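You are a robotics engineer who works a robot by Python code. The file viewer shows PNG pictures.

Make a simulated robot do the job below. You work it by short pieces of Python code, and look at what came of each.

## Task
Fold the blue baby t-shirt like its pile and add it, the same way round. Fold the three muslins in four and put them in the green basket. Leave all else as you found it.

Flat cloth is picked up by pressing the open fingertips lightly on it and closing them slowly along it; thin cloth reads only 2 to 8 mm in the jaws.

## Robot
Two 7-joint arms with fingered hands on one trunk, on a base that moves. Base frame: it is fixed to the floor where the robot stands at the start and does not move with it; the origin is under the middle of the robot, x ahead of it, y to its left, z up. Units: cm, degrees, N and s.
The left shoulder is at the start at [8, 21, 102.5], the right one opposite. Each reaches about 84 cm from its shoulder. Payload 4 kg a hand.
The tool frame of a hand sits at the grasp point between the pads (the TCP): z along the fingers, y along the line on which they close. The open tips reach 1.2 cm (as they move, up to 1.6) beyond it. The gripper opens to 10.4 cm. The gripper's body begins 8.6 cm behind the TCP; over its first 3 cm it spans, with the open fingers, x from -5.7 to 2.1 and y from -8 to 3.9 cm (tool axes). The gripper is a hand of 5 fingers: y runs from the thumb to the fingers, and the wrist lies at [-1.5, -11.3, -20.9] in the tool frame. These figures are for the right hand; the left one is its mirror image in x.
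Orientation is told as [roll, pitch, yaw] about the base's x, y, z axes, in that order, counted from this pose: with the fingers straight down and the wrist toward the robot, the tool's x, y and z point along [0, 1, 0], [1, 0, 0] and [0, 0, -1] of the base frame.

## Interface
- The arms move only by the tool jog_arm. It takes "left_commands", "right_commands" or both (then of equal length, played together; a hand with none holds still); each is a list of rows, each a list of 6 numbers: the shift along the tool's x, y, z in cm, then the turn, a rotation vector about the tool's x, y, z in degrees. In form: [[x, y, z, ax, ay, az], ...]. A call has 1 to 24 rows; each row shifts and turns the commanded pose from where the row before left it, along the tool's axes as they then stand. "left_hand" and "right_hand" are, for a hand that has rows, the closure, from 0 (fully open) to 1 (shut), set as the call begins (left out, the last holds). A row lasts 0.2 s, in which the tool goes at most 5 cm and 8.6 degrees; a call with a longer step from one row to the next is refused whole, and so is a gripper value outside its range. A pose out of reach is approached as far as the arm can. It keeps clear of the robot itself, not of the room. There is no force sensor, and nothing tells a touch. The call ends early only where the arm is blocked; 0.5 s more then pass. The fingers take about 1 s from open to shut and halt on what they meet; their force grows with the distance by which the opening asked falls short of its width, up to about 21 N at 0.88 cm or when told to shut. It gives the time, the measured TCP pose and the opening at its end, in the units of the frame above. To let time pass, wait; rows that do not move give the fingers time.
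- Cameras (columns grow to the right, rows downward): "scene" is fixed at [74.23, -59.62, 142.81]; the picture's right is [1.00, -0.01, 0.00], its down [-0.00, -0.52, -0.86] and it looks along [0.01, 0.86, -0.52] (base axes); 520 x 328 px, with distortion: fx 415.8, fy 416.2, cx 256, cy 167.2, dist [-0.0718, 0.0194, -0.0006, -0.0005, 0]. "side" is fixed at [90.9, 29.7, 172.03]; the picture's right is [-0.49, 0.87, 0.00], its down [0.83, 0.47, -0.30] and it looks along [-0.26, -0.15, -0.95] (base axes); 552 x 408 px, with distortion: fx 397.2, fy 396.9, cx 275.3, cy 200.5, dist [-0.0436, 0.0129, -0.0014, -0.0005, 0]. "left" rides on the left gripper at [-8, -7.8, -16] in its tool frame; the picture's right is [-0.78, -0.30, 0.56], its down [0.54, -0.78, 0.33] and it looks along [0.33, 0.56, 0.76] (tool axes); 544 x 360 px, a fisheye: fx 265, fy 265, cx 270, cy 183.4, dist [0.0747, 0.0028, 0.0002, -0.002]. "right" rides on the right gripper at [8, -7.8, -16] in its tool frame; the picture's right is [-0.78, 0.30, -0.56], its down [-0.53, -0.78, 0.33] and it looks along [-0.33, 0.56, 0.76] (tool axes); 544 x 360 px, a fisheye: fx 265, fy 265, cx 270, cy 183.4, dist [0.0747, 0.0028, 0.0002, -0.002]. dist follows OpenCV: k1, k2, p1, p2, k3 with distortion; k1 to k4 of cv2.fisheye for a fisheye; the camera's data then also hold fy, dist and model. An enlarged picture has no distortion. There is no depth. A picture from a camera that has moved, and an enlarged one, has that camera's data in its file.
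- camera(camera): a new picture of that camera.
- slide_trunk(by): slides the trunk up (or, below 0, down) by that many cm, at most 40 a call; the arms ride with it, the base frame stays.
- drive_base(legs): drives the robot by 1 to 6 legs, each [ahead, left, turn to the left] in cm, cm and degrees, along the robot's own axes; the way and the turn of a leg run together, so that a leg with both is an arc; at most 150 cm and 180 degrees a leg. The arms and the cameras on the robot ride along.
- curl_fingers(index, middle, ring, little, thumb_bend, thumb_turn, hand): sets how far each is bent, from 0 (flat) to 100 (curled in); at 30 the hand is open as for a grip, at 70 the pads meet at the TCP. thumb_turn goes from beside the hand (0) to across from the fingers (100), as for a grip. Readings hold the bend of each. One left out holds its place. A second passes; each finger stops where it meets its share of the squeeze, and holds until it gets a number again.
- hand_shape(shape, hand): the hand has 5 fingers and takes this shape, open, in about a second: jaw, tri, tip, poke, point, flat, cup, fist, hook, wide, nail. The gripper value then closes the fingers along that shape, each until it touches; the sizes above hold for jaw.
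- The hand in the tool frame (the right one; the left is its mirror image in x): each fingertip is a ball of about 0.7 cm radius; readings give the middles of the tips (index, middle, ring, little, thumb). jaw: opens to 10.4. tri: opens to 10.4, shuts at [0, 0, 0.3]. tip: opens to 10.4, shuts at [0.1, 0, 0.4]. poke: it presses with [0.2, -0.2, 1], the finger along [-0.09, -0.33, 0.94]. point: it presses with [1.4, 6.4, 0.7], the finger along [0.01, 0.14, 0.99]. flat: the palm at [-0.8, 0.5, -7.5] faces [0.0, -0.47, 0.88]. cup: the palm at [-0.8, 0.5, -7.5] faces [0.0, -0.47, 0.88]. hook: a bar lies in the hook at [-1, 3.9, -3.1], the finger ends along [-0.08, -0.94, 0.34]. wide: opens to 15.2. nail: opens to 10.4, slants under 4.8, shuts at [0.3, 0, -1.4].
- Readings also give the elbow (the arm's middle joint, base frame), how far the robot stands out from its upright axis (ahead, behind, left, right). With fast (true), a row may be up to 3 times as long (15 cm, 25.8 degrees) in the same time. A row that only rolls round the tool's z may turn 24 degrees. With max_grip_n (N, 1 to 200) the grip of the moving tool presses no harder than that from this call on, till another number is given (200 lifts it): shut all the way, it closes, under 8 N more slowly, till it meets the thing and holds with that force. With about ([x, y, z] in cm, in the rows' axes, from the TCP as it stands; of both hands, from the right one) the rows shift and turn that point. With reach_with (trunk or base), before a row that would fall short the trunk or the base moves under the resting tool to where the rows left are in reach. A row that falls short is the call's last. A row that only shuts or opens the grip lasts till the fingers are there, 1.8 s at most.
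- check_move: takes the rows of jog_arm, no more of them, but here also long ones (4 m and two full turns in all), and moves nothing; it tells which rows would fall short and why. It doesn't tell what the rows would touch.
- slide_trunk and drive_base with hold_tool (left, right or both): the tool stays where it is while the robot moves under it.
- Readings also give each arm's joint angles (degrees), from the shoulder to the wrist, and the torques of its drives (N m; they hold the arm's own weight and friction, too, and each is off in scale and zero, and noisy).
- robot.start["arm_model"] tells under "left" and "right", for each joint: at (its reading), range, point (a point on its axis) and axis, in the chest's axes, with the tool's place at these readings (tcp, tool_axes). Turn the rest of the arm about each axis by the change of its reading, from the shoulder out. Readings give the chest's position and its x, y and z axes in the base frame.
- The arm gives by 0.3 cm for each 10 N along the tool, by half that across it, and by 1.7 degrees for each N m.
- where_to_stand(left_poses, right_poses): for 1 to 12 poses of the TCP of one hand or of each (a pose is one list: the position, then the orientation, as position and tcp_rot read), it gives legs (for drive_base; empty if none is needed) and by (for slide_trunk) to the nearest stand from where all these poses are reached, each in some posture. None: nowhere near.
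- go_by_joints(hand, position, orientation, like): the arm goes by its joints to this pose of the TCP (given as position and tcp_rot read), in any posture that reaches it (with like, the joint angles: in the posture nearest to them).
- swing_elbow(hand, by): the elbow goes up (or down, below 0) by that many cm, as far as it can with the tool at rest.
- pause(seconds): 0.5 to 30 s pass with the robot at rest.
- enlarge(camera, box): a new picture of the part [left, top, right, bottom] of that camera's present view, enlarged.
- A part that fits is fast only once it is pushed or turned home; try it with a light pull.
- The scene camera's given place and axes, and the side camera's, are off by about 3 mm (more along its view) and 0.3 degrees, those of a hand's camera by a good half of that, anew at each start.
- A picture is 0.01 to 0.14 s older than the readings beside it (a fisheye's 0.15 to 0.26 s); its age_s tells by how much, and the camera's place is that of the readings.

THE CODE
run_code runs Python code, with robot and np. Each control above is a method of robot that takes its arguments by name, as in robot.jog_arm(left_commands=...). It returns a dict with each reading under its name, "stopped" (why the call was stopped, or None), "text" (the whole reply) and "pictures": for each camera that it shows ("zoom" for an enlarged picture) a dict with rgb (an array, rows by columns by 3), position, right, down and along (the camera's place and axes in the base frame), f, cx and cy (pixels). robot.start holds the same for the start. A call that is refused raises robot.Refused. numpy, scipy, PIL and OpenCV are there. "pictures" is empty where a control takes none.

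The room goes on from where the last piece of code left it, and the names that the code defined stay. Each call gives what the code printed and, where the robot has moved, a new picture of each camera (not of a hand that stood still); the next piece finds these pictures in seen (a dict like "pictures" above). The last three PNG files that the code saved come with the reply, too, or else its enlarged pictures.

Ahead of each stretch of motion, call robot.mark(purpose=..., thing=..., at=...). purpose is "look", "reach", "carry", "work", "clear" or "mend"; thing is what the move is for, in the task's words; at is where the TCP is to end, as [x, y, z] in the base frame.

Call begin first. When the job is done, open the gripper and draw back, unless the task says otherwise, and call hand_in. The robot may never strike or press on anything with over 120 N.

Request:
begin()

```text
The code runs in /workdir/runs/start0.
t: 0.0
left_position: [45.61, 28.93, 100.88]
left_tcp_rot: [-0.2, 0.1, 0.0]
left_finger_gap: 10.38
left_shape: jaw
left_bend: [30.0, 30.0, 30.0, 30.0, 30.0, 97.0]
left_fingertips: [[-0.54, 5.83, 0.27], [1.13, 5.85, 0.44], [2.84, 5.98, -0.01], [4.3, 5.69, -1.9], [-0.01, -5.93, 0.24]]
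left_joint angles: [53.8, 84.4, -35.7, 104.2, 68.1, -115.4, 31.2]
left_joint torques: [0.62, 11.47, 4.32, 0.01, -0.53, 0.96, 0.06]
left_elbow: [24.73, 45.75, 97.92]
right_position: [53.43, -14.38, 103.0]
right_tcp_rot: [-0.1, -0.1, 0.1]
right_finger_gap: 10.38
right_shape: jaw
right_bend: [30.0, 30.0, 30.0, 30.0, 30.0, 97.0]
right_fingertips: [[0.55, 5.76, 0.28], [-1.13, 5.86, 0.41], [-2.82, 5.89, -0.04], [-4.28, 5.6, -1.88], [-0.01, -5.95, 0.18]]
right_joint angles: [-35.2, 86.3, 33.3, 88.1, -51.8, -115.4, -26.2]
right_joint torques: [-0.79, 11.3, -2.38, 0.94, 0.25, 0.77, 0.05]
right_elbow: [31.54, -2.93, 99.0]
trunk travel left (down, up): [-40.0, 44.0]
robot x, y, heading: [0.17, 0.29, -0.0]
stands out: [61.0, 27.0, 53.4, 29.9]
chest position: [0.26, 0.16, 102.52]
chest axes: [[1.0, 0.0, -0.0027], [0.0, 1.0, -0.0012], [0.0027, 0.0012, 1.0]]
at 0 s; pictures: scene, right, left, side
```

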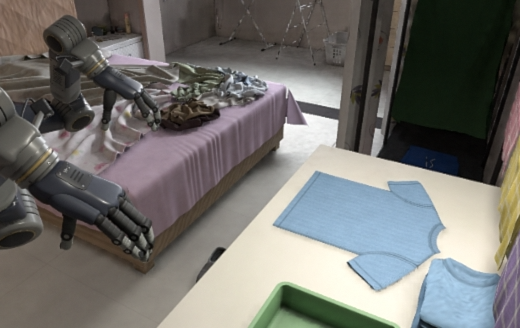

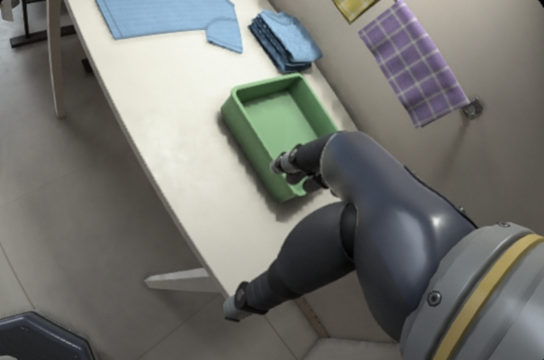

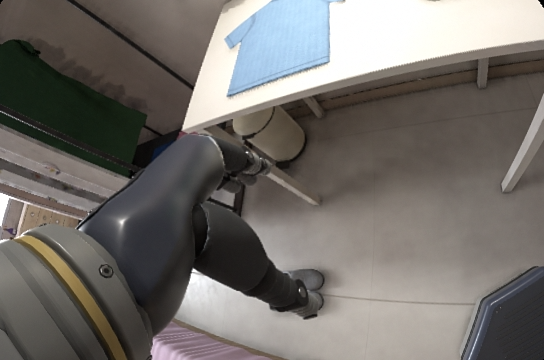

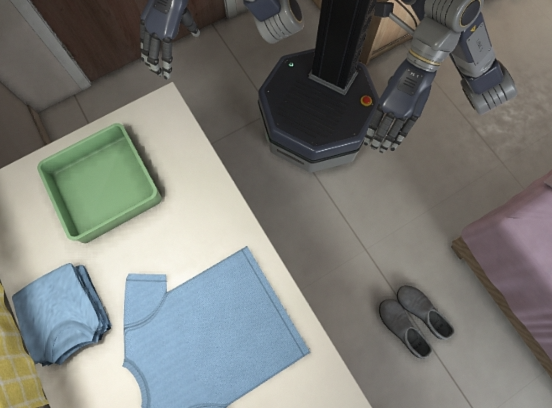

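```python
import numpy as np, cv2, os, json
from PIL import Image
s=robot.start
print(s.keys())
for k,v in s['pictures'].items():
    print(k,{a:(b.shape if a=='rgb' else b) for a,b in v.items()})
print(s['arm_model'])
print(os.getcwd(), os.listdir('.'))
for k in ['scene','side','right']:
    im=Image.fromarray(s['pictures'][k]['rgb']); im=im.resize((im.width*2,im.height*2),Image.LANCZOS); im.save(f'{k}_big.png')
```

```text
dict_keys(['stopped', 'text', 't', 'left_position', 'left_tcp_rot', 'left_finger_gap', 'left_shape', 'left_bend', 'left_fingertips', 'left_joint angles', 'left_joint torques', 'left_elbow', 'right_position', 'right_tcp_rot', 'right_finger_gap', 'right_shape', 'right_bend', 'right_fingertips', 'right_joint angles', 'right_joint torques', 'right_elbow', 'trunk travel left (down, up)', 'robot x, y, heading', 'stands out', 'chest position', 'chest axes', 'pictures', 'arm_model'])
scene {'position': array([ 74.23, -59.62, 142.81]), 'right': array([ 1.    , -0.0078,  0.    ]), 'down': array([-0.004 , -0.5165, -0.8562]), 'along': array([ 0.0067,  0.8562, -0.5166]), 'f': 415.8, 'cx': 256.0, 'cy': 167.2, 'fy': 416.2, 'dist': array([-0.0718,  0.0194, -0.0006, -0.0005,  0.    ]), 'model': 'radial', 'age_s': 0.092, 'rgb': (328, 520, 3)}
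right {'position': array([ 45.59,  -6.4 , 119.13]), 'right': array([ 0.2991, -0.7741,  0.5579]), 'down': array([-0.7756, -0.5378, -0.3304]), 'along': array([ 0.5558, -0.3339, -0.7614]), 'f': 265.0, 'cx': 270.0, 'cy': 183.4, 'fy': 265.0, 'dist': array([ 0.0747,  0.0028,  0.0002, -0.002 ]), 'model': 'fisheye', 'age_s': 0.25, 'rgb': (360, 544, 3)}
left {'position': array([ 37.99,  20.84, 116.98]), 'right': array([-0.297 , -0.776 , -0.5564]), 'down': array([-0.777 ,  0.5351, -0.3316]), 'along': array([ 0.555 ,  0.3339, -0.7619]), 'f': 265.0, 'cx': 270.0, 'cy': 183.4, 'fy': 265.0, 'dist': array([ 0.0747,  0.0028,  0.0002, -0.002 ]), 'model': 'fisheye', 'age_s': 0.208, 'rgb': (360, 544, 3)}
side {'position': array([ 90.9 ,  29.7 , 172.03]), 'right': array([-0.4922,  0.8705,  0.    ]), 'down': array([ 0.8299,  0.4693, -0.3017]), 'along': array([-0.2627, -0.1485, -0.9534]), 'f': 397.2, 'cx': 275.3, 'cy': 200.5, 'fy': 396.9, 'dist': array([-0.0436,  0.0129, -0.0014, -0.0005,  0.    ]), 'model': 'radial', 'age_s': 0.091, 'rgb': (408, 552, 3)}
{'left': {'at': [53.85, 84.38, -35.68, 104.21, 68.07, -115.37, 31.22], 'range': [[-107.0, 107.0], [-66.0, 124.0], [-147.0, 147.0], [2.0, 147.0], [-164.0, 164.0], [-115.0, 115.0], [-172.0, 172.0]], 'point': [[7.7, 20.87, 7.06], [7.72, 20.88, 0.06], [13.01, 28.11, -0.8], [24.31, 45.55, -4.42], [26.33, 39.62, 3.12], [33.59, 30.05, 19.61], [37.83, 30.06, 14.04]], 'axis': [[-0.0027, -0.0012, 1.0], [0.8075, -0.5899, 0.0015], [-0.5874, -0.8037, 0.0953], [0.6238, -0.5246, -0.5793], [-0.3557, 0.4694, -0.8082], [-0.4125, -0.8548, -0.3149], [-0.6053, -0.0011, 0.796]], 'slides': [False, False, False, False, False, False, False], 'tcp': [45.03, 28.58, -1.27], 'tool_axes': [[0.0, 1.0, 0.0014], [1.0, 0.0, 0.0044], [0.0044, 0.0014, -1.0]]}, 'right': {'at': [-35.21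, 86.3, 33.3, 88.12, -51.82, -115.42, -26.24], 'range': [[-107.0, 107.0], [-66.0, 124.0], [-147.0, 147.0], [2.0, 147.0], [-164.0, 164.0], [-115.0, 115.0], [-172.0, 172.0]], 'point': [[7.7, -21.13, 7.01], [7.72, -21.12, 0.01], [15.06, -15.94, -0.55], [31.47, -3.02, -3.51], [33.56, -8.03, 4.65], [41.41, -16.18, 21.63], [45.65, -16.17, 16.06]], 'axis': [[0.0027, 0.0012, -1.0], [0.5766, -0.817, 0.0006], [0.8155, 0.5755, -0.0616], [0.4545, -0.7026, -0.5475], [0.3849, -0.3994, 0.8321], [-0.3505, -0.8973, -0.2685], [0.606, 0.0014, -0.7955]], 'slides': [False, False, False, False, False, False, False], 'tcp': [52.86, -14.65, 0.77], 'tool_axes': [[-0.0014, 1.0, 0.0006], [1.0, 0.0014, 0.0053], [0.0053, 0.0006, -1.0]]}}
/workdir/runs/start0 ['now.json', '.link', '.new', '.mark', '.shown', 'printed.txt', 'pics']
at 0 s; pictures: scene_big.png, side_big.png, right_big.png
```

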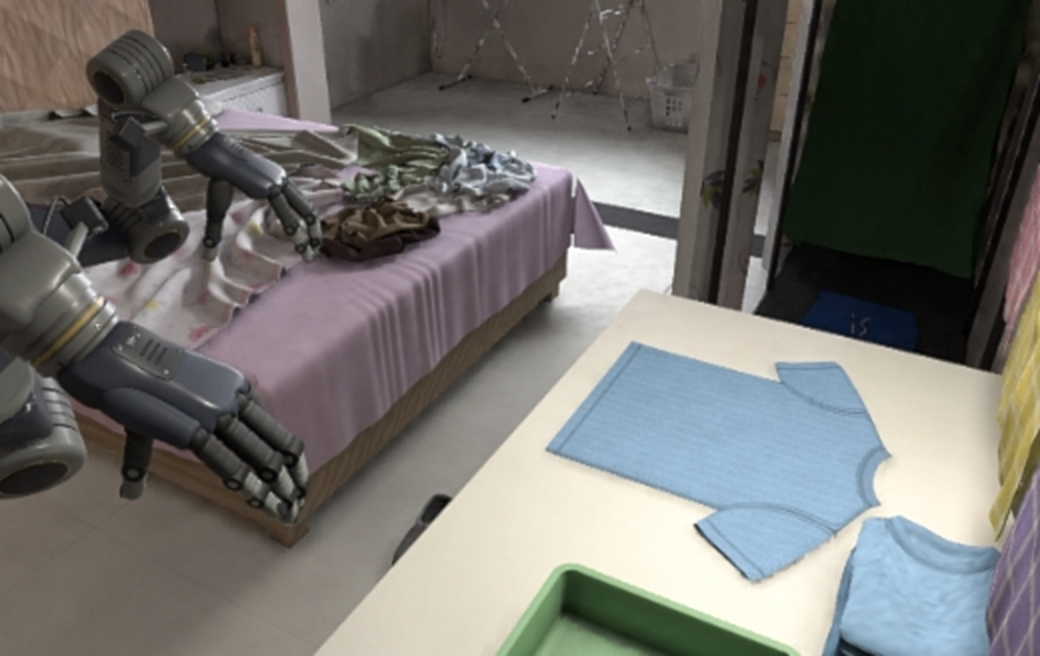

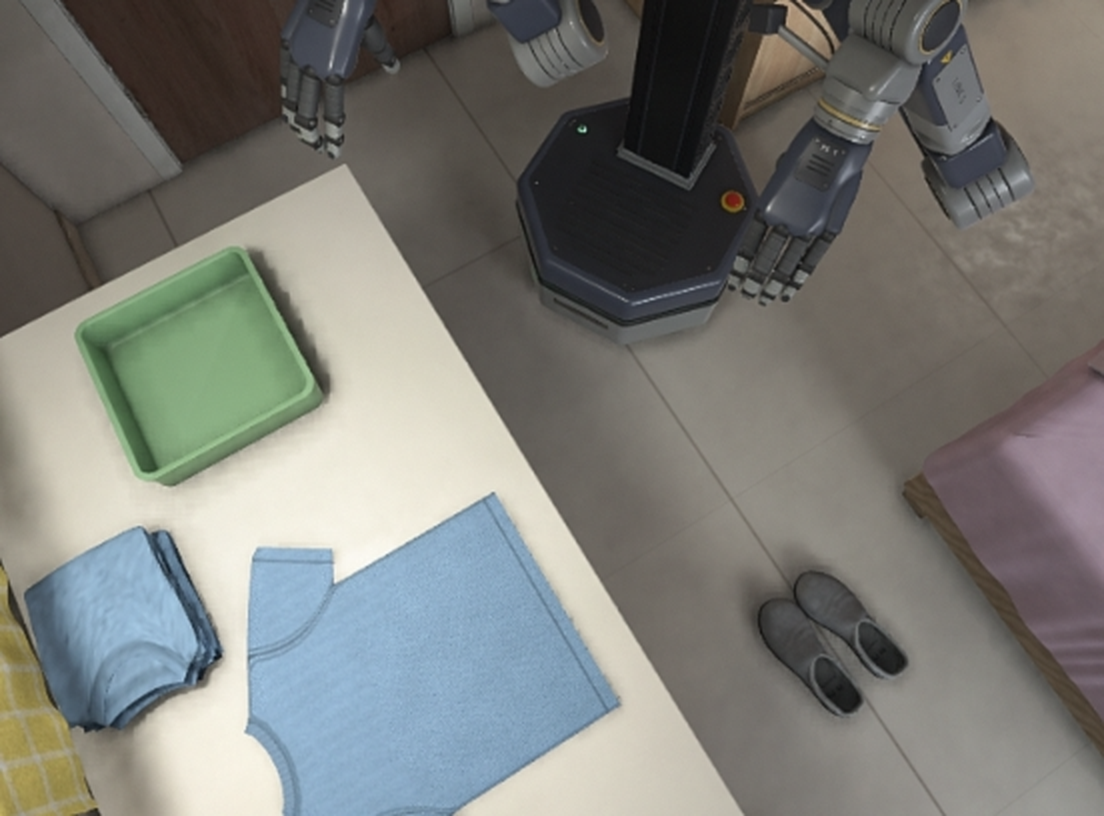

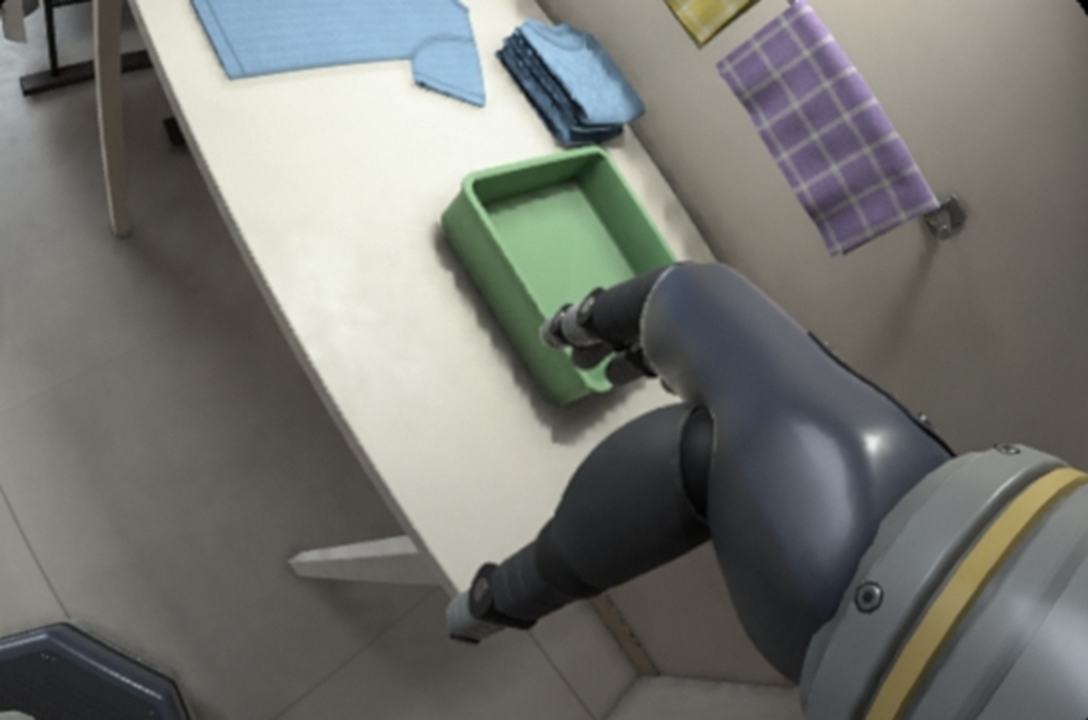

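```python
def cam_ray(p,u,v):
    K=np.array([[p['f'],0,p['cx']],[0,p.get('fy',p['f']),p['cy']],[0,0,1.]])
    pt=np.array([[[u,v]]],float)
    d=p.get('dist',None)
    if d is None or len(d)==0:
        x,y=(u-p['cx'])/p['f'],(v-p['cy'])/p.get('fy',p['f'])
    elif p.get('model')=='fisheye':
        x,y=cv2.fisheye.undistortPoints(pt,K,np.array(d,float))[0,0]
    else:
        x,y=cv2.undistortPoints(pt,K,np.array(d,float))[0,0]
    r=np.array(p['right'])*x+np.array(p['down'])*y+np.array(p['along'])
    return np.array(p['position'],float), r/np.linalg.norm(r)
def proj(p,P):
    P=np.atleast_2d(np.array(P,float))-np.array(p['position'])
    C=np.stack([P@np.array(p['right']),P@np.array(p['down']),P@np.array(p['along'])],1)
    d=p.get('dist',None); fy=p.get('fy',p['f'])
    if d is None or len(d)==0:
        x,y=C[:,0]/C[:,2],C[:,1]/C[:,2]
    elif p.get('model')=='fisheye':
        r=np.hypot(C[:,0],C[:,1])+1e-12; th=np.arctan2(r,C[:,2])
        td=th*(1+d[0]*th**2+d[1]*th**4+d[2]*th**6+d[3]*th**8)
        x,y=C[:,0]/r*td,C[:,1]/r*td
    else:
        a,b=C[:,0]/C[:,2],C[:,1]/C[:,2]; r2=a*a+b*b
        k=1+d[0]*r2+d[1]*r2**2+d[4]*r2**3
        x=a*k+2*d[2]*a*b+d[3]*(r2+2*a*a); y=b*k+d[2]*(r2+2*b*b)+2*d[3]*a*b
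        bad=(C[:,2]<=0)|(r2>1.5); x=np.where(bad,-99,x)
    return np.stack([x*p['f']+p['cx'],y*fy+p['cy']],1)
def on_z(p,u,v,z):
    o,r=cam_ray(p,u,v); return o+r*(z-o[2])/r[2]
def on_x(p,u,v,x):
    o,r=cam_ray(p,u,v); return o+r*(x-o[0])/r[0]
def tri(*obs):
    A=np.zeros((3,3));b=np.zeros(3);rs=[]
    for p,u,v in obs:
        o,r=cam_ray(p,u,v);M=np.eye(3)-np.outer(r,r);A+=M;b+=M@o;rs.append((o,M))
    X=np.linalg.solve(A,b)
    return X.round(2),[round(float(np.linalg.norm(M@(X-o))),2) for o,M in rs]
S0=robot.start['pictures']
z1=robot.enlarge(camera='side',box=[0,245,140,385])['pictures']['zoom']
z2=robot.enlarge(camera='scene',box=[390,230,520,328])['pictures']['zoom']
z3=robot.enlarge(camera='right',box=[230,0,350,90])['pictures']['zoom']
print({a:(b.shape if a=='rgb' else b) for a,b in z1.items()})
print(tri((S0['side'],247,246.5),(S0['scene'],273.5,225),(S0['right'],115,39)))
print(tri((S0['side'],310.5,352.5),(S0['scene'],316.5,171.5)))
print(tri((S0['side'],128.5,274),(S0['scene'],377.5,291),(S0['right'],242.5,52.5)))
```

```text
{'position': array([ 90.9 ,  29.7 , 172.03]), 'right': array([-0.4922,  0.8705,  0.    ]), 'down': array([ 0.8299,  0.4693, -0.3017]), 'along': array([-0.2627, -0.1485, -0.9534]), 'f': 1124.5, 'cx': 822.4, 'cy': -127.0, 'age_s': 0.091, 'rgb': (411, 552, 3)}
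(array([78.96, 15.51, 82.19]), [0.01, 0.26, 0.26])
(array([92.  , 39.04, 81.79]), [0.07, 0.07])
(array([97.85, -4.57, 82.34]), [0.25, 0.41, 0.44])
at 0 s; pictures: 002_zoom.png, 003_zoom.png, 004_zoom.png
```

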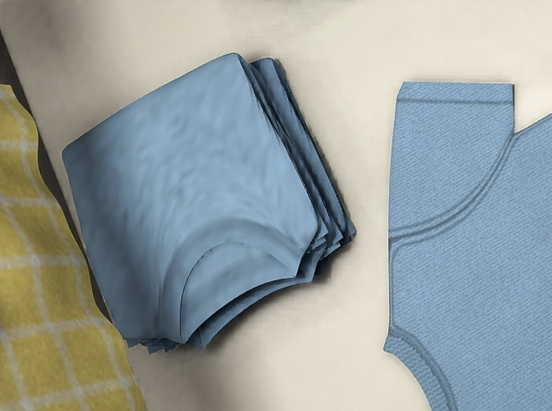

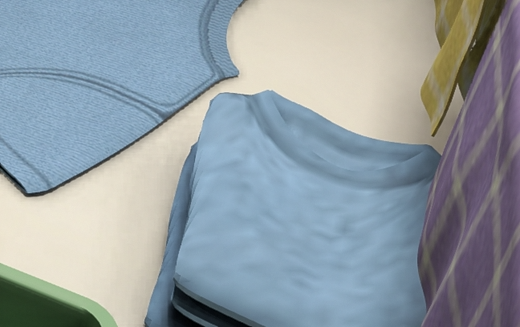

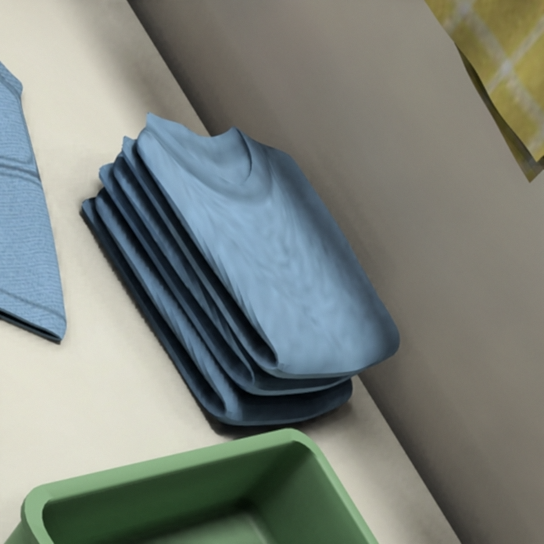

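```python
def ortho(p,z,xr,yr,res=0.1,grid=5,name=None):
    # picture: up = +x, left = +y
    xs=np.arange(xr[1],xr[0],-res); ys=np.arange(yr[1],yr[0],-res)
    X,Y=np.meshgrid(xs,ys,indexing='ij')
    uv=proj(p,np.stack([X.ravel(),Y.ravel(),np.full(X.size,z)],1)).astype(np.float32)
    im=cv2.remap(p['rgb'],uv[:,0].reshape(X.shape),uv[:,1].reshape(X.shape),cv2.INTER_CUBIC)
    im=np.ascontiguousarray(im)
    if grid:
        ov=im.copy()
        for x in np.arange(np.ceil(xr[0]/grid)*grid,xr[1],grid):
            r=int(round((xr[1]-x)/res)); cv2.line(ov,(0,r),(im.shape[1],r),(255,0,0),1)
        for y in np.arange(np.ceil(yr[0]/grid)*grid,yr[1],grid):
            c=int(round((yr[1]-y)/res)); cv2.line(ov,(c,0),(c,im.shape[0]),(255,0,0),1)
        im=cv2.addWeighted(ov,0.25,im,0.75,0)
        for x in np.arange(np.ceil(xr[0]/grid)*grid,xr[1],grid):
            r=int(round((xr[1]-x)/res)); cv2.putText(im,f'{x:.0f}',(2,r-2),0,0.4,(255,0,0),1)
        for y in np.arange(np.ceil(yr[0]/grid)*grid,yr[1],grid):
            c=int(round((yr[1]-y)/res)); cv2.putText(im,f'{y:.0f}',(c+2,12),0,0.4,(255,0,0),1)
    if name: Image.fromarray(im).save(name)
    return im
ortho(S0['side'],82,(55,145),(-55,65),0.11,name='o_side.png')
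ortho(S0['scene'],82,(55,145),(-55,65),0.11,name='o_scene.png')
ortho(S0['right'],82,(55,145),(-65,55),0.11,name='o_right.png');
```

```text
at 0 s; pictures: o_side.png, o_scene.png, o_right.png
```

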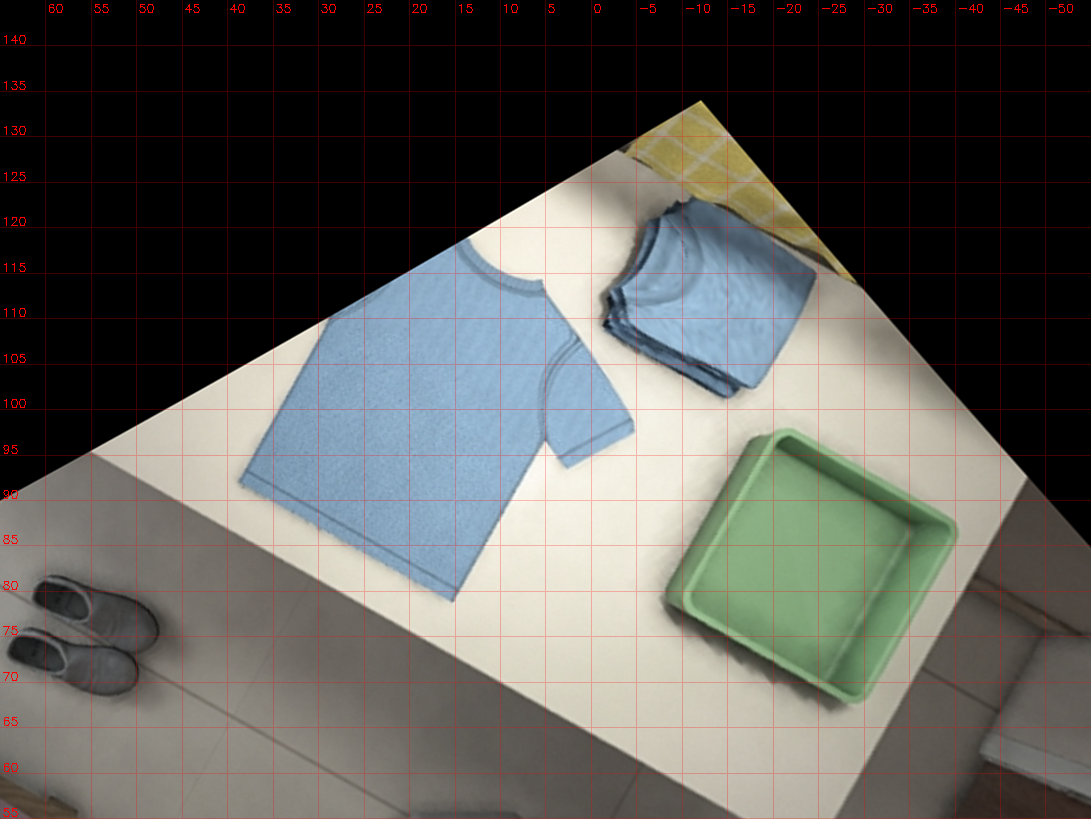

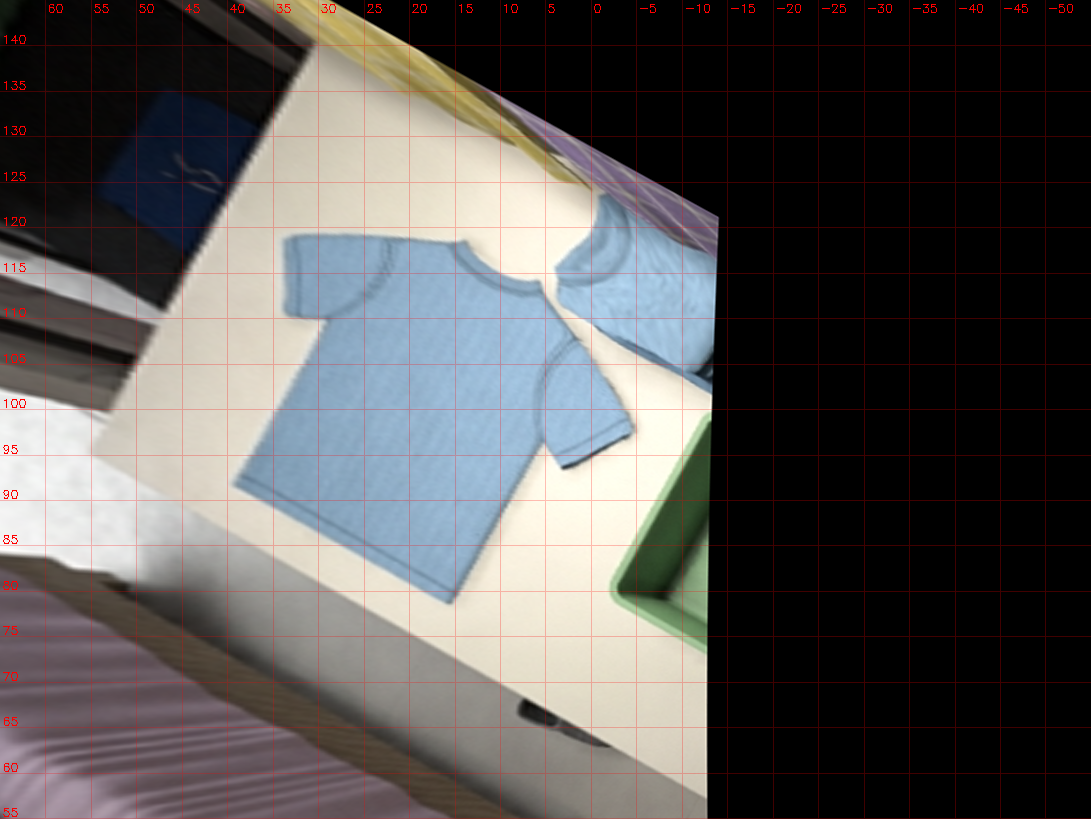

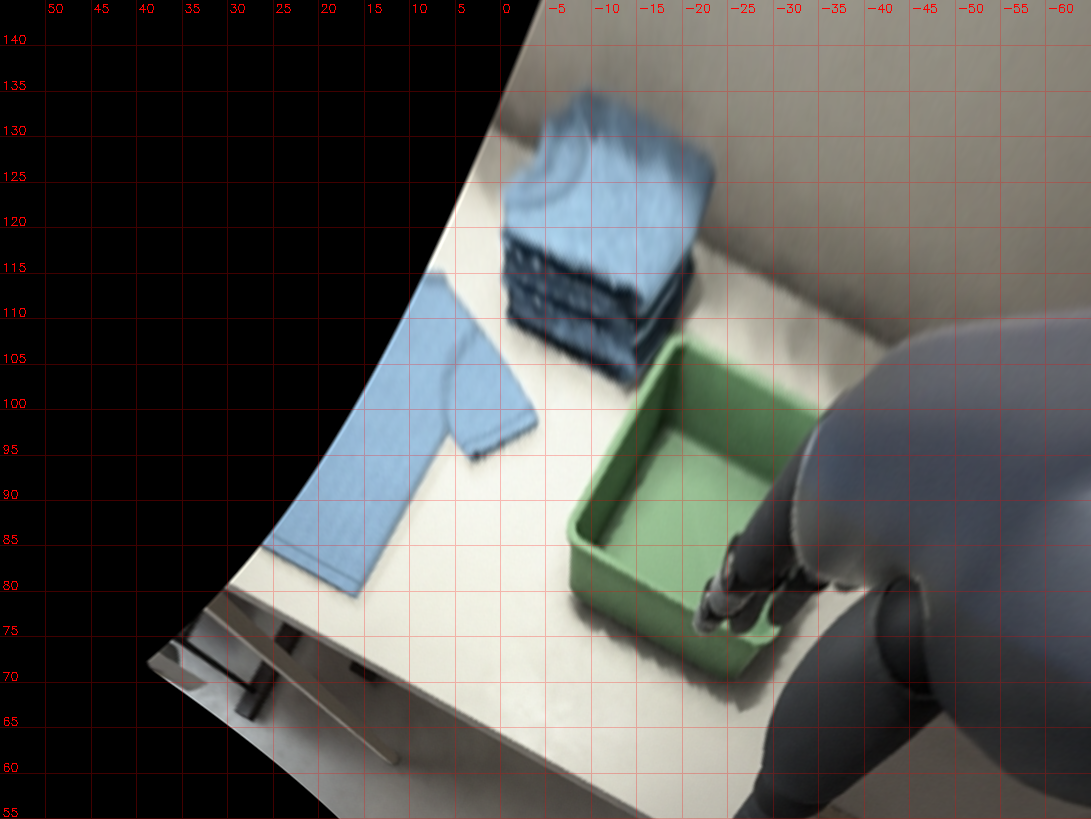

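```python
TH=np.radians(-29.2)
RT=np.array([[np.cos(TH),-np.sin(TH),0],[np.sin(TH),np.cos(TH),0],[0,0,1]])
def T2B(P): return np.array(P,float)@RT.T
def B2T(P): return np.array(P,float)@RT
def tcam(p):
    q=dict(p)
    for k in ['position','right','down','along']: q[k]=B2T(p[k])
    return q
T0={k:tcam(v) for k,v in S0.items()}
ortho(T0['side'],82,(50,115),(-2,100),0.09,name='o_side.png')
ortho(T0['scene'],82,(50,115),(-2,100),0.09,name='o_scene.png')
def ortho_x(p,x,yr,zr,res=0.1,grid=5,name=None):
    zs=np.arange(zr[1],zr[0],-res); ys=np.arange(yr[1],yr[0],-res)
    Z,Y=np.meshgrid(zs,ys,indexing='ij')
    uv=proj(p,np.stack([np.full(Z.size,x),Y.ravel(),Z.ravel()],1)).astype(np.float32)
    im=np.ascontiguousarray(cv2.remap(p['rgb'],uv[:,0].reshape(Z.shape),uv[:,1].reshape(Z.shape),cv2.INTER_CUBIC))
    if grid:
        ov=im.copy()
        for z in np.arange(np.ceil(zr[0]/grid)*grid,zr[1],grid):
            r=int(round((zr[1]-z)/res)); cv2.line(ov,(0,r),(im.shape[1],r),(255,0,0),1)
        for y in np.arange(np.ceil(yr[0]/grid)*grid,yr[1],grid):
            c=int(round((yr[1]-y)/res)); cv2.line(ov,(c,0),(c,im.shape[0]),(255,0,0),1)
        im=cv2.addWeighted(ov,0.25,im,0.75,0)
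        for z in np.arange(np.ceil(zr[0]/grid)*grid,zr[1],grid):
            r=int(round((zr[1]-z)/res)); cv2.putText(im,f'{z:.0f}',(2,r-2),0,0.4,(255,0,0),1)
        for y in np.arange(np.ceil(yr[0]/grid)*grid,yr[1],grid):
            c=int(round((yr[1]-y)/res)); cv2.putText(im,f'{y:.0f}',(c+2,12),0,0.4,(255,0,0),1)
    if name: Image.fromarray(im).save(name)
    return im
ortho_x(T0['right'],102,(-10,80),(80,150),0.1,name='w_right.png');
```

```text
at 0 s; pictures: o_side.png, o_scene.png, w_right.png
```

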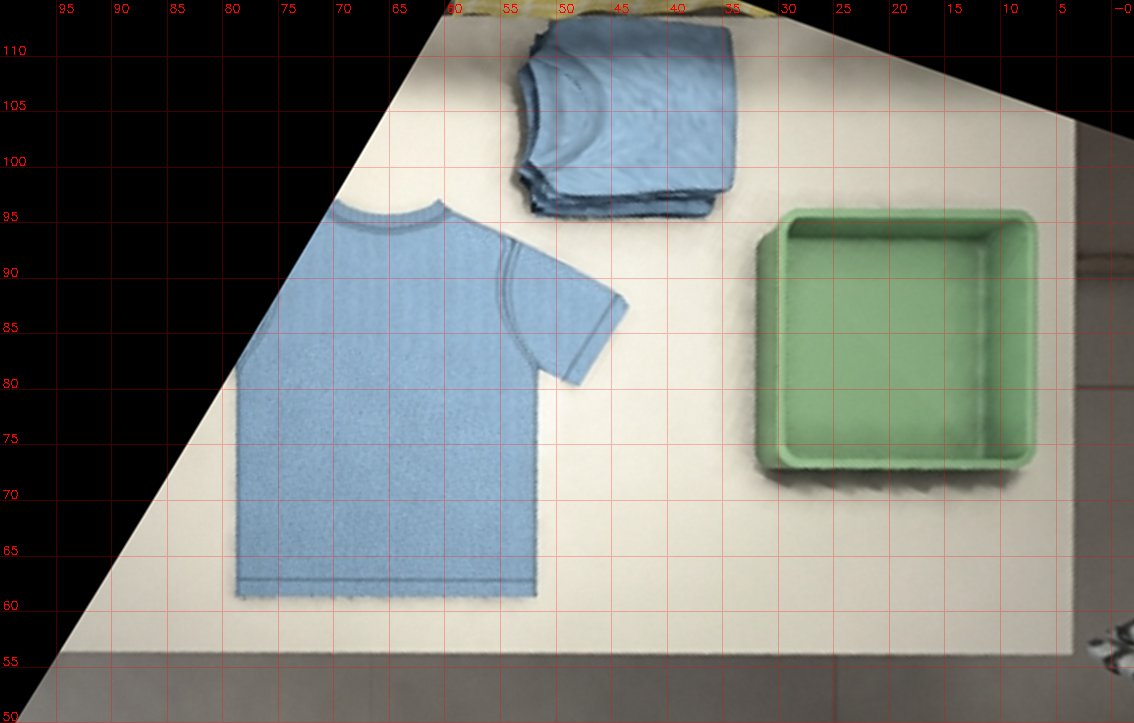

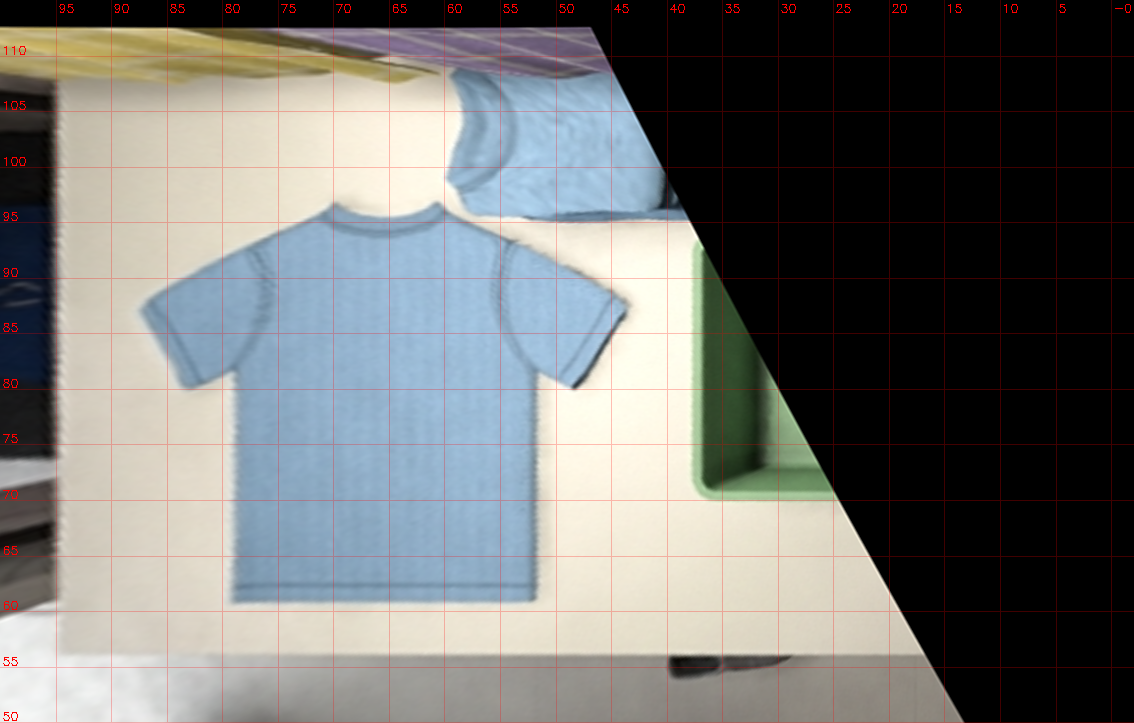

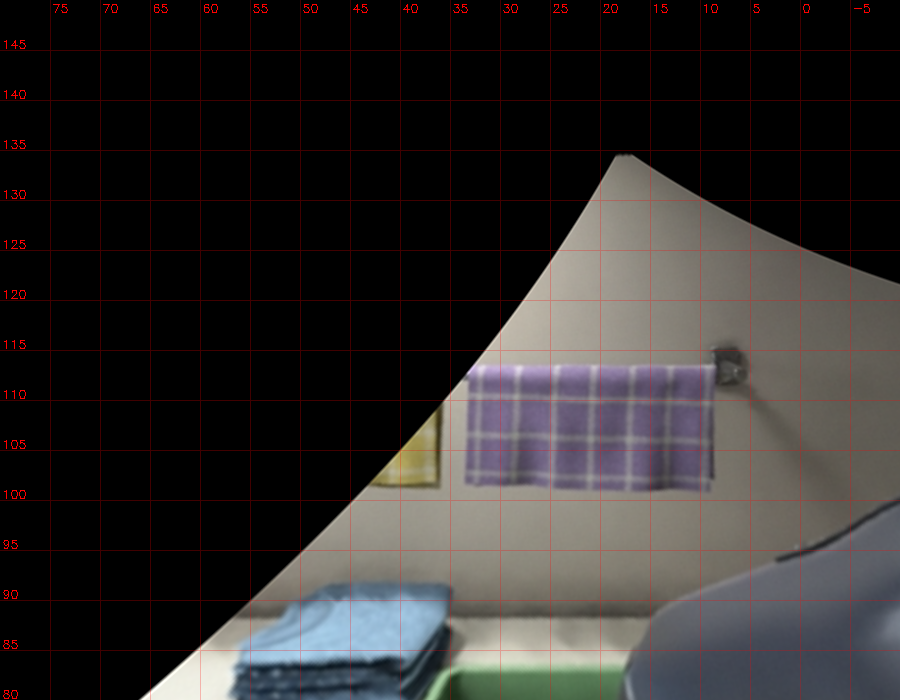

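```python
zr=robot.enlarge(camera='right',box=[320,0,500,150])['pictures']['zoom']
zs=robot.enlarge(camera='scene',box=[440,60,520,328])['pictures']['zoom']
zl=robot.enlarge(camera='left',box=[190,0,544,140])['pictures']['zoom']
```

```text
at 0 s; pictures: 005_zoom.png, 006_zoom.png, 007_zoom.png
```

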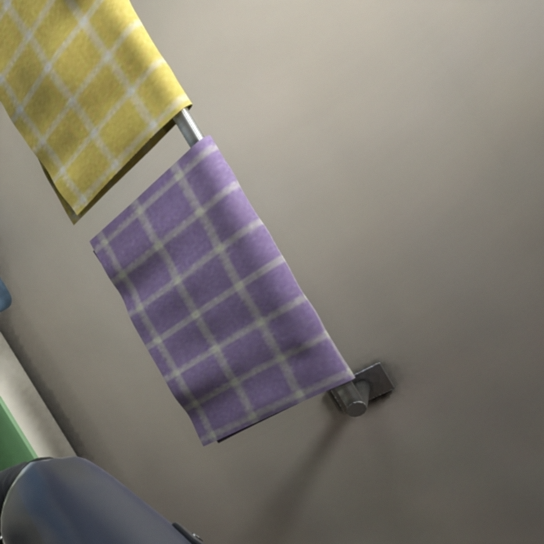

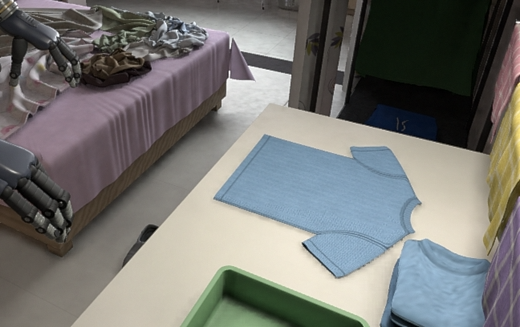

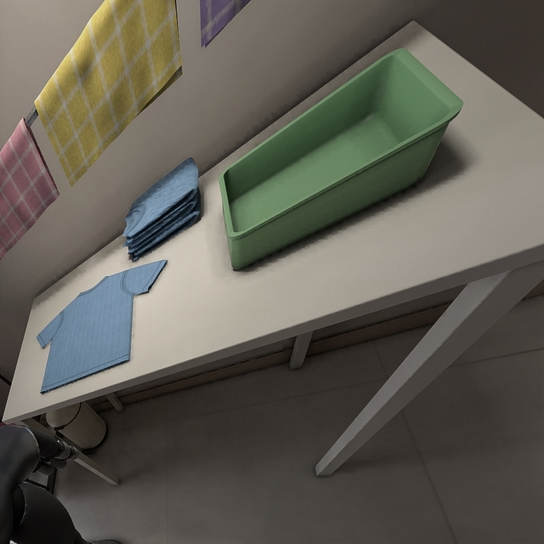

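```python
def zoom(cam,box,name=None,scale=2):
    z=robot.enlarge(camera=cam,box=[int(round(b)) for b in box])['pictures']['zoom']
    if name:
        im=Image.fromarray(z['rgb']); im.resize((int(im.width*scale),int(im.height*scale)),Image.LANCZOS).save(name)
    return tcam(z)
Zp_r=zoom('right',[245,5,327,80],'a.png')
Zp_s=zoom('side',[5,258,120,370],'b.png')
Zp_c=zoom('scene',[400,250,520,328],'c.png')
```

```text
at 0 s; pictures: a.png, b.png, c.png
```

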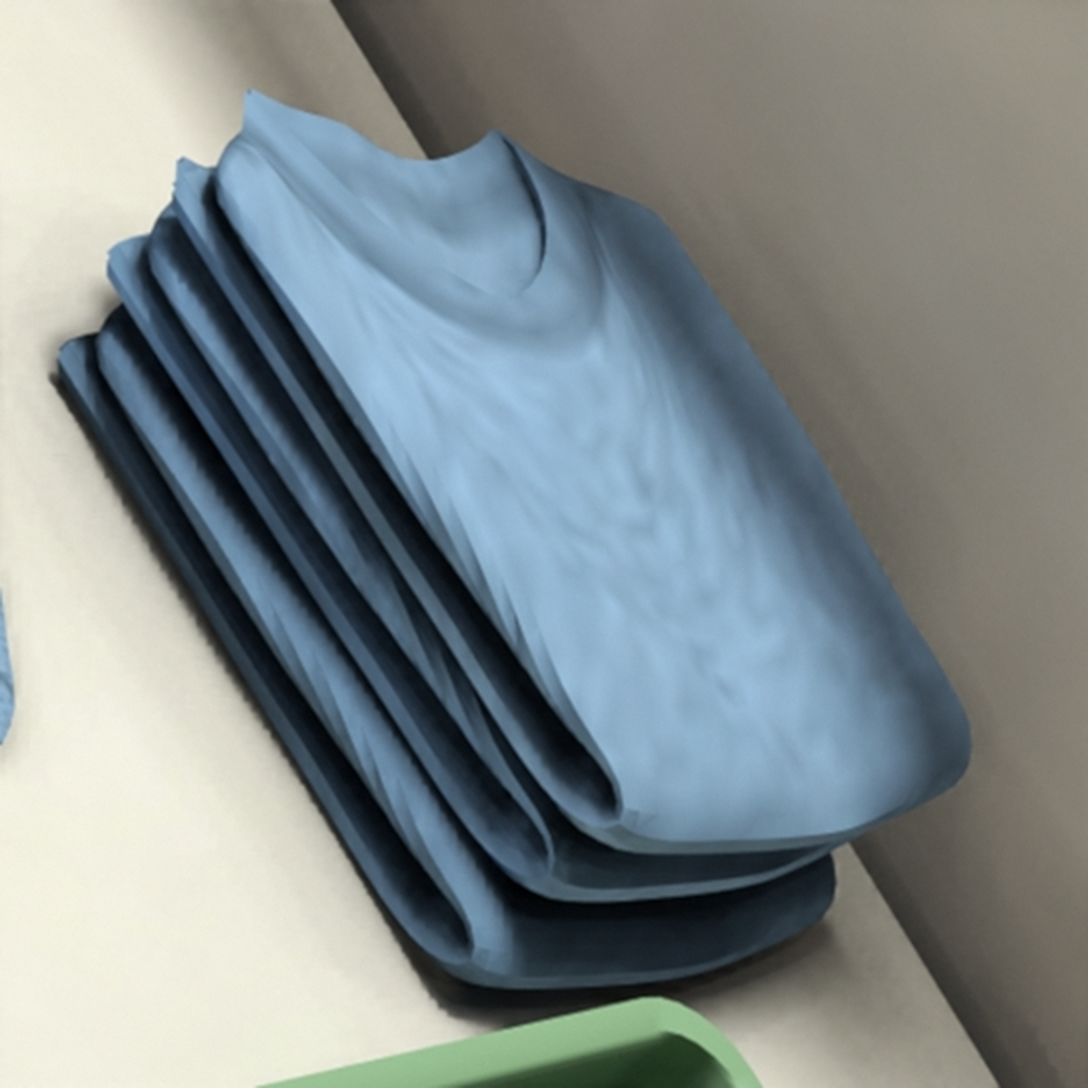

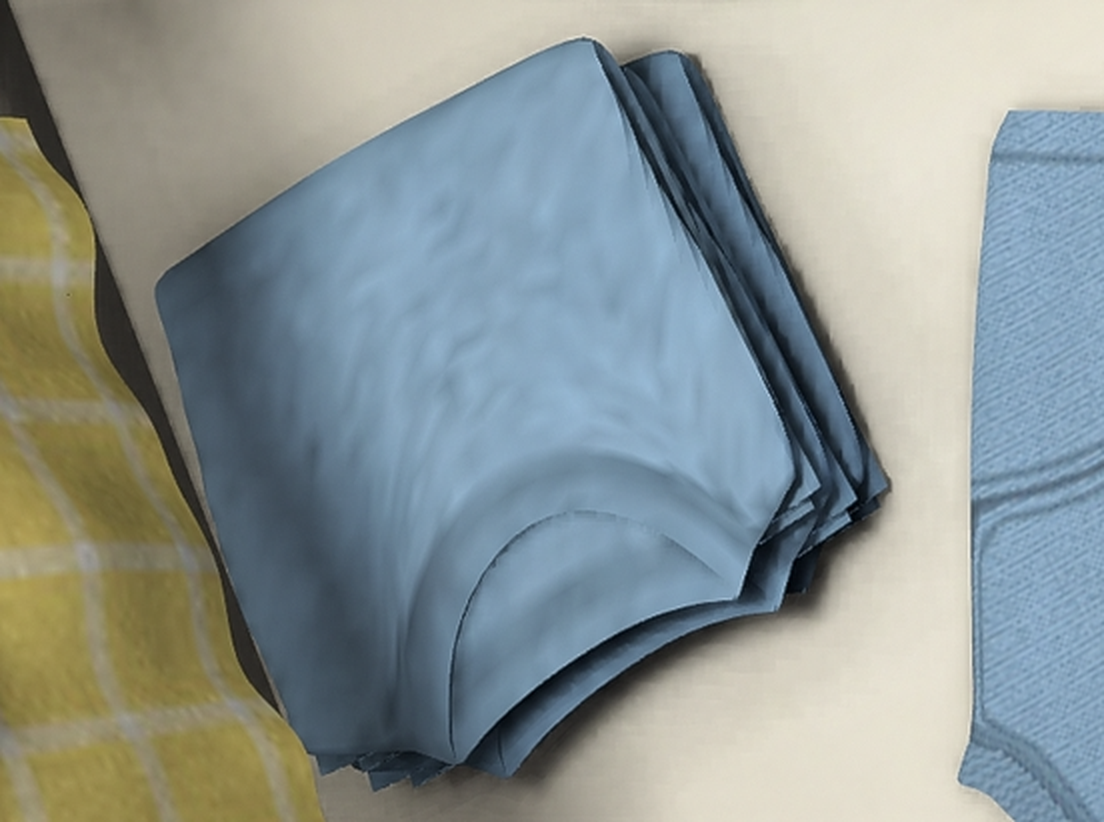

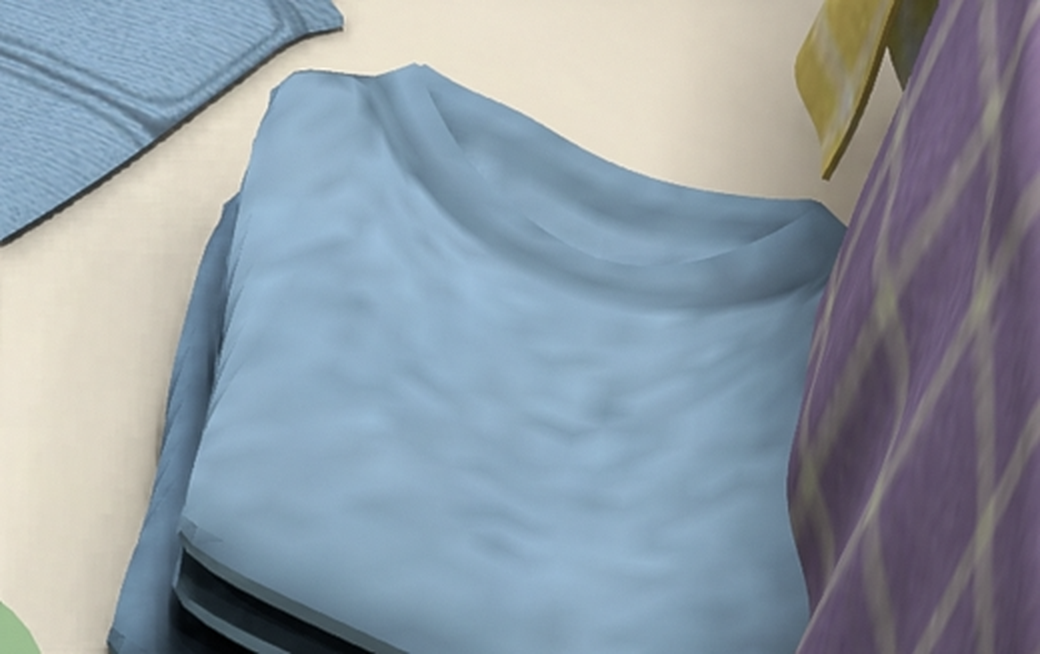

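```python
h=lambda p,u,v:(p,u/2,v/2)
print('neck near',tri(h(Zp_r,250,90),h(Zp_s,739,598),h(Zp_c,418,64)))
print('neck far',tri(h(Zp_r,497,130),h(Zp_s,455,764),h(Zp_c,818,199)))
print('fold near top',tri(h(Zp_r,628,825),h(Zp_s,588,38),h(Zp_c,182,525)))
print('fold far top',tri(h(Zp_r,968,745),h(Zp_s,158,283)))
print('shoulder near',tri(h(Zp_r,220,170),h(Zp_s,790,485),h(Zp_c,275,90)))
print('shoulder far',tri(h(Zp_r,657,213),h(Zp_s,310,750)))
print('bottom near collar',tri(h(Zp_r,57,358),h(Zp_s,886,487)))
print('bottom near fold',tri(h(Zp_r,465,970),h(Zp_s,680,52)))
Zr=tcam(zr); Zl=tcam(zl); Zs=tcam(zs)
print('yellow BR front',tri((Zr,76,216),(Zl,183,65),h(Zp_c,826,180)))
print('yellow BR back',tri((Zr,75,224),(Zl,183,74)))
print('purple BL',tri((Zr,91,242),(Zl,202,46)))
Zw_r=zoom('right',[300,0,420,70],'a.png')
Zw_l=zoom('left',[260,0,420,30],'b.png')
Zw_s=zoom('side',[0,270,60,408],'c.png')
```

```text
neck near (array([98.5 , 53.61, 87.36]), [0.27, 0.05, 0.27])
neck far (array([107.11,  53.57,  87.09]), [0.25, 0.06, 0.22])
fold near top (array([95.95, 36.62, 87.55]), [0.21, 0.02, 0.21])
fold far top (array([109.09,  37.06,  88.12]), [0.05, 0.05])
shoulder near (array([95.85, 51.46, 87.3 ]), [0.42, 0.17, 0.54])
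shoulder far (array([110.07,  51.18,  87.87]), [0.06, 0.06])
bottom near collar (array([95.19, 52.13, 82.74]), [0.04, 0.04])
bottom near fold (array([95.12, 36.93, 83.41]), [0.04, 0.04])
yellow BR front (array([103.94,  36.79, 100.99]), [0.3, 0.17, 0.14])
yellow BR back (array([105.7 ,  36.93,  99.94]), [0.3, 0.3])
purple BL (array([104.26,  33.83, 100.91]), [0.18, 0.18])
at 0 s; pictures: a.png, b.png, c.png
```

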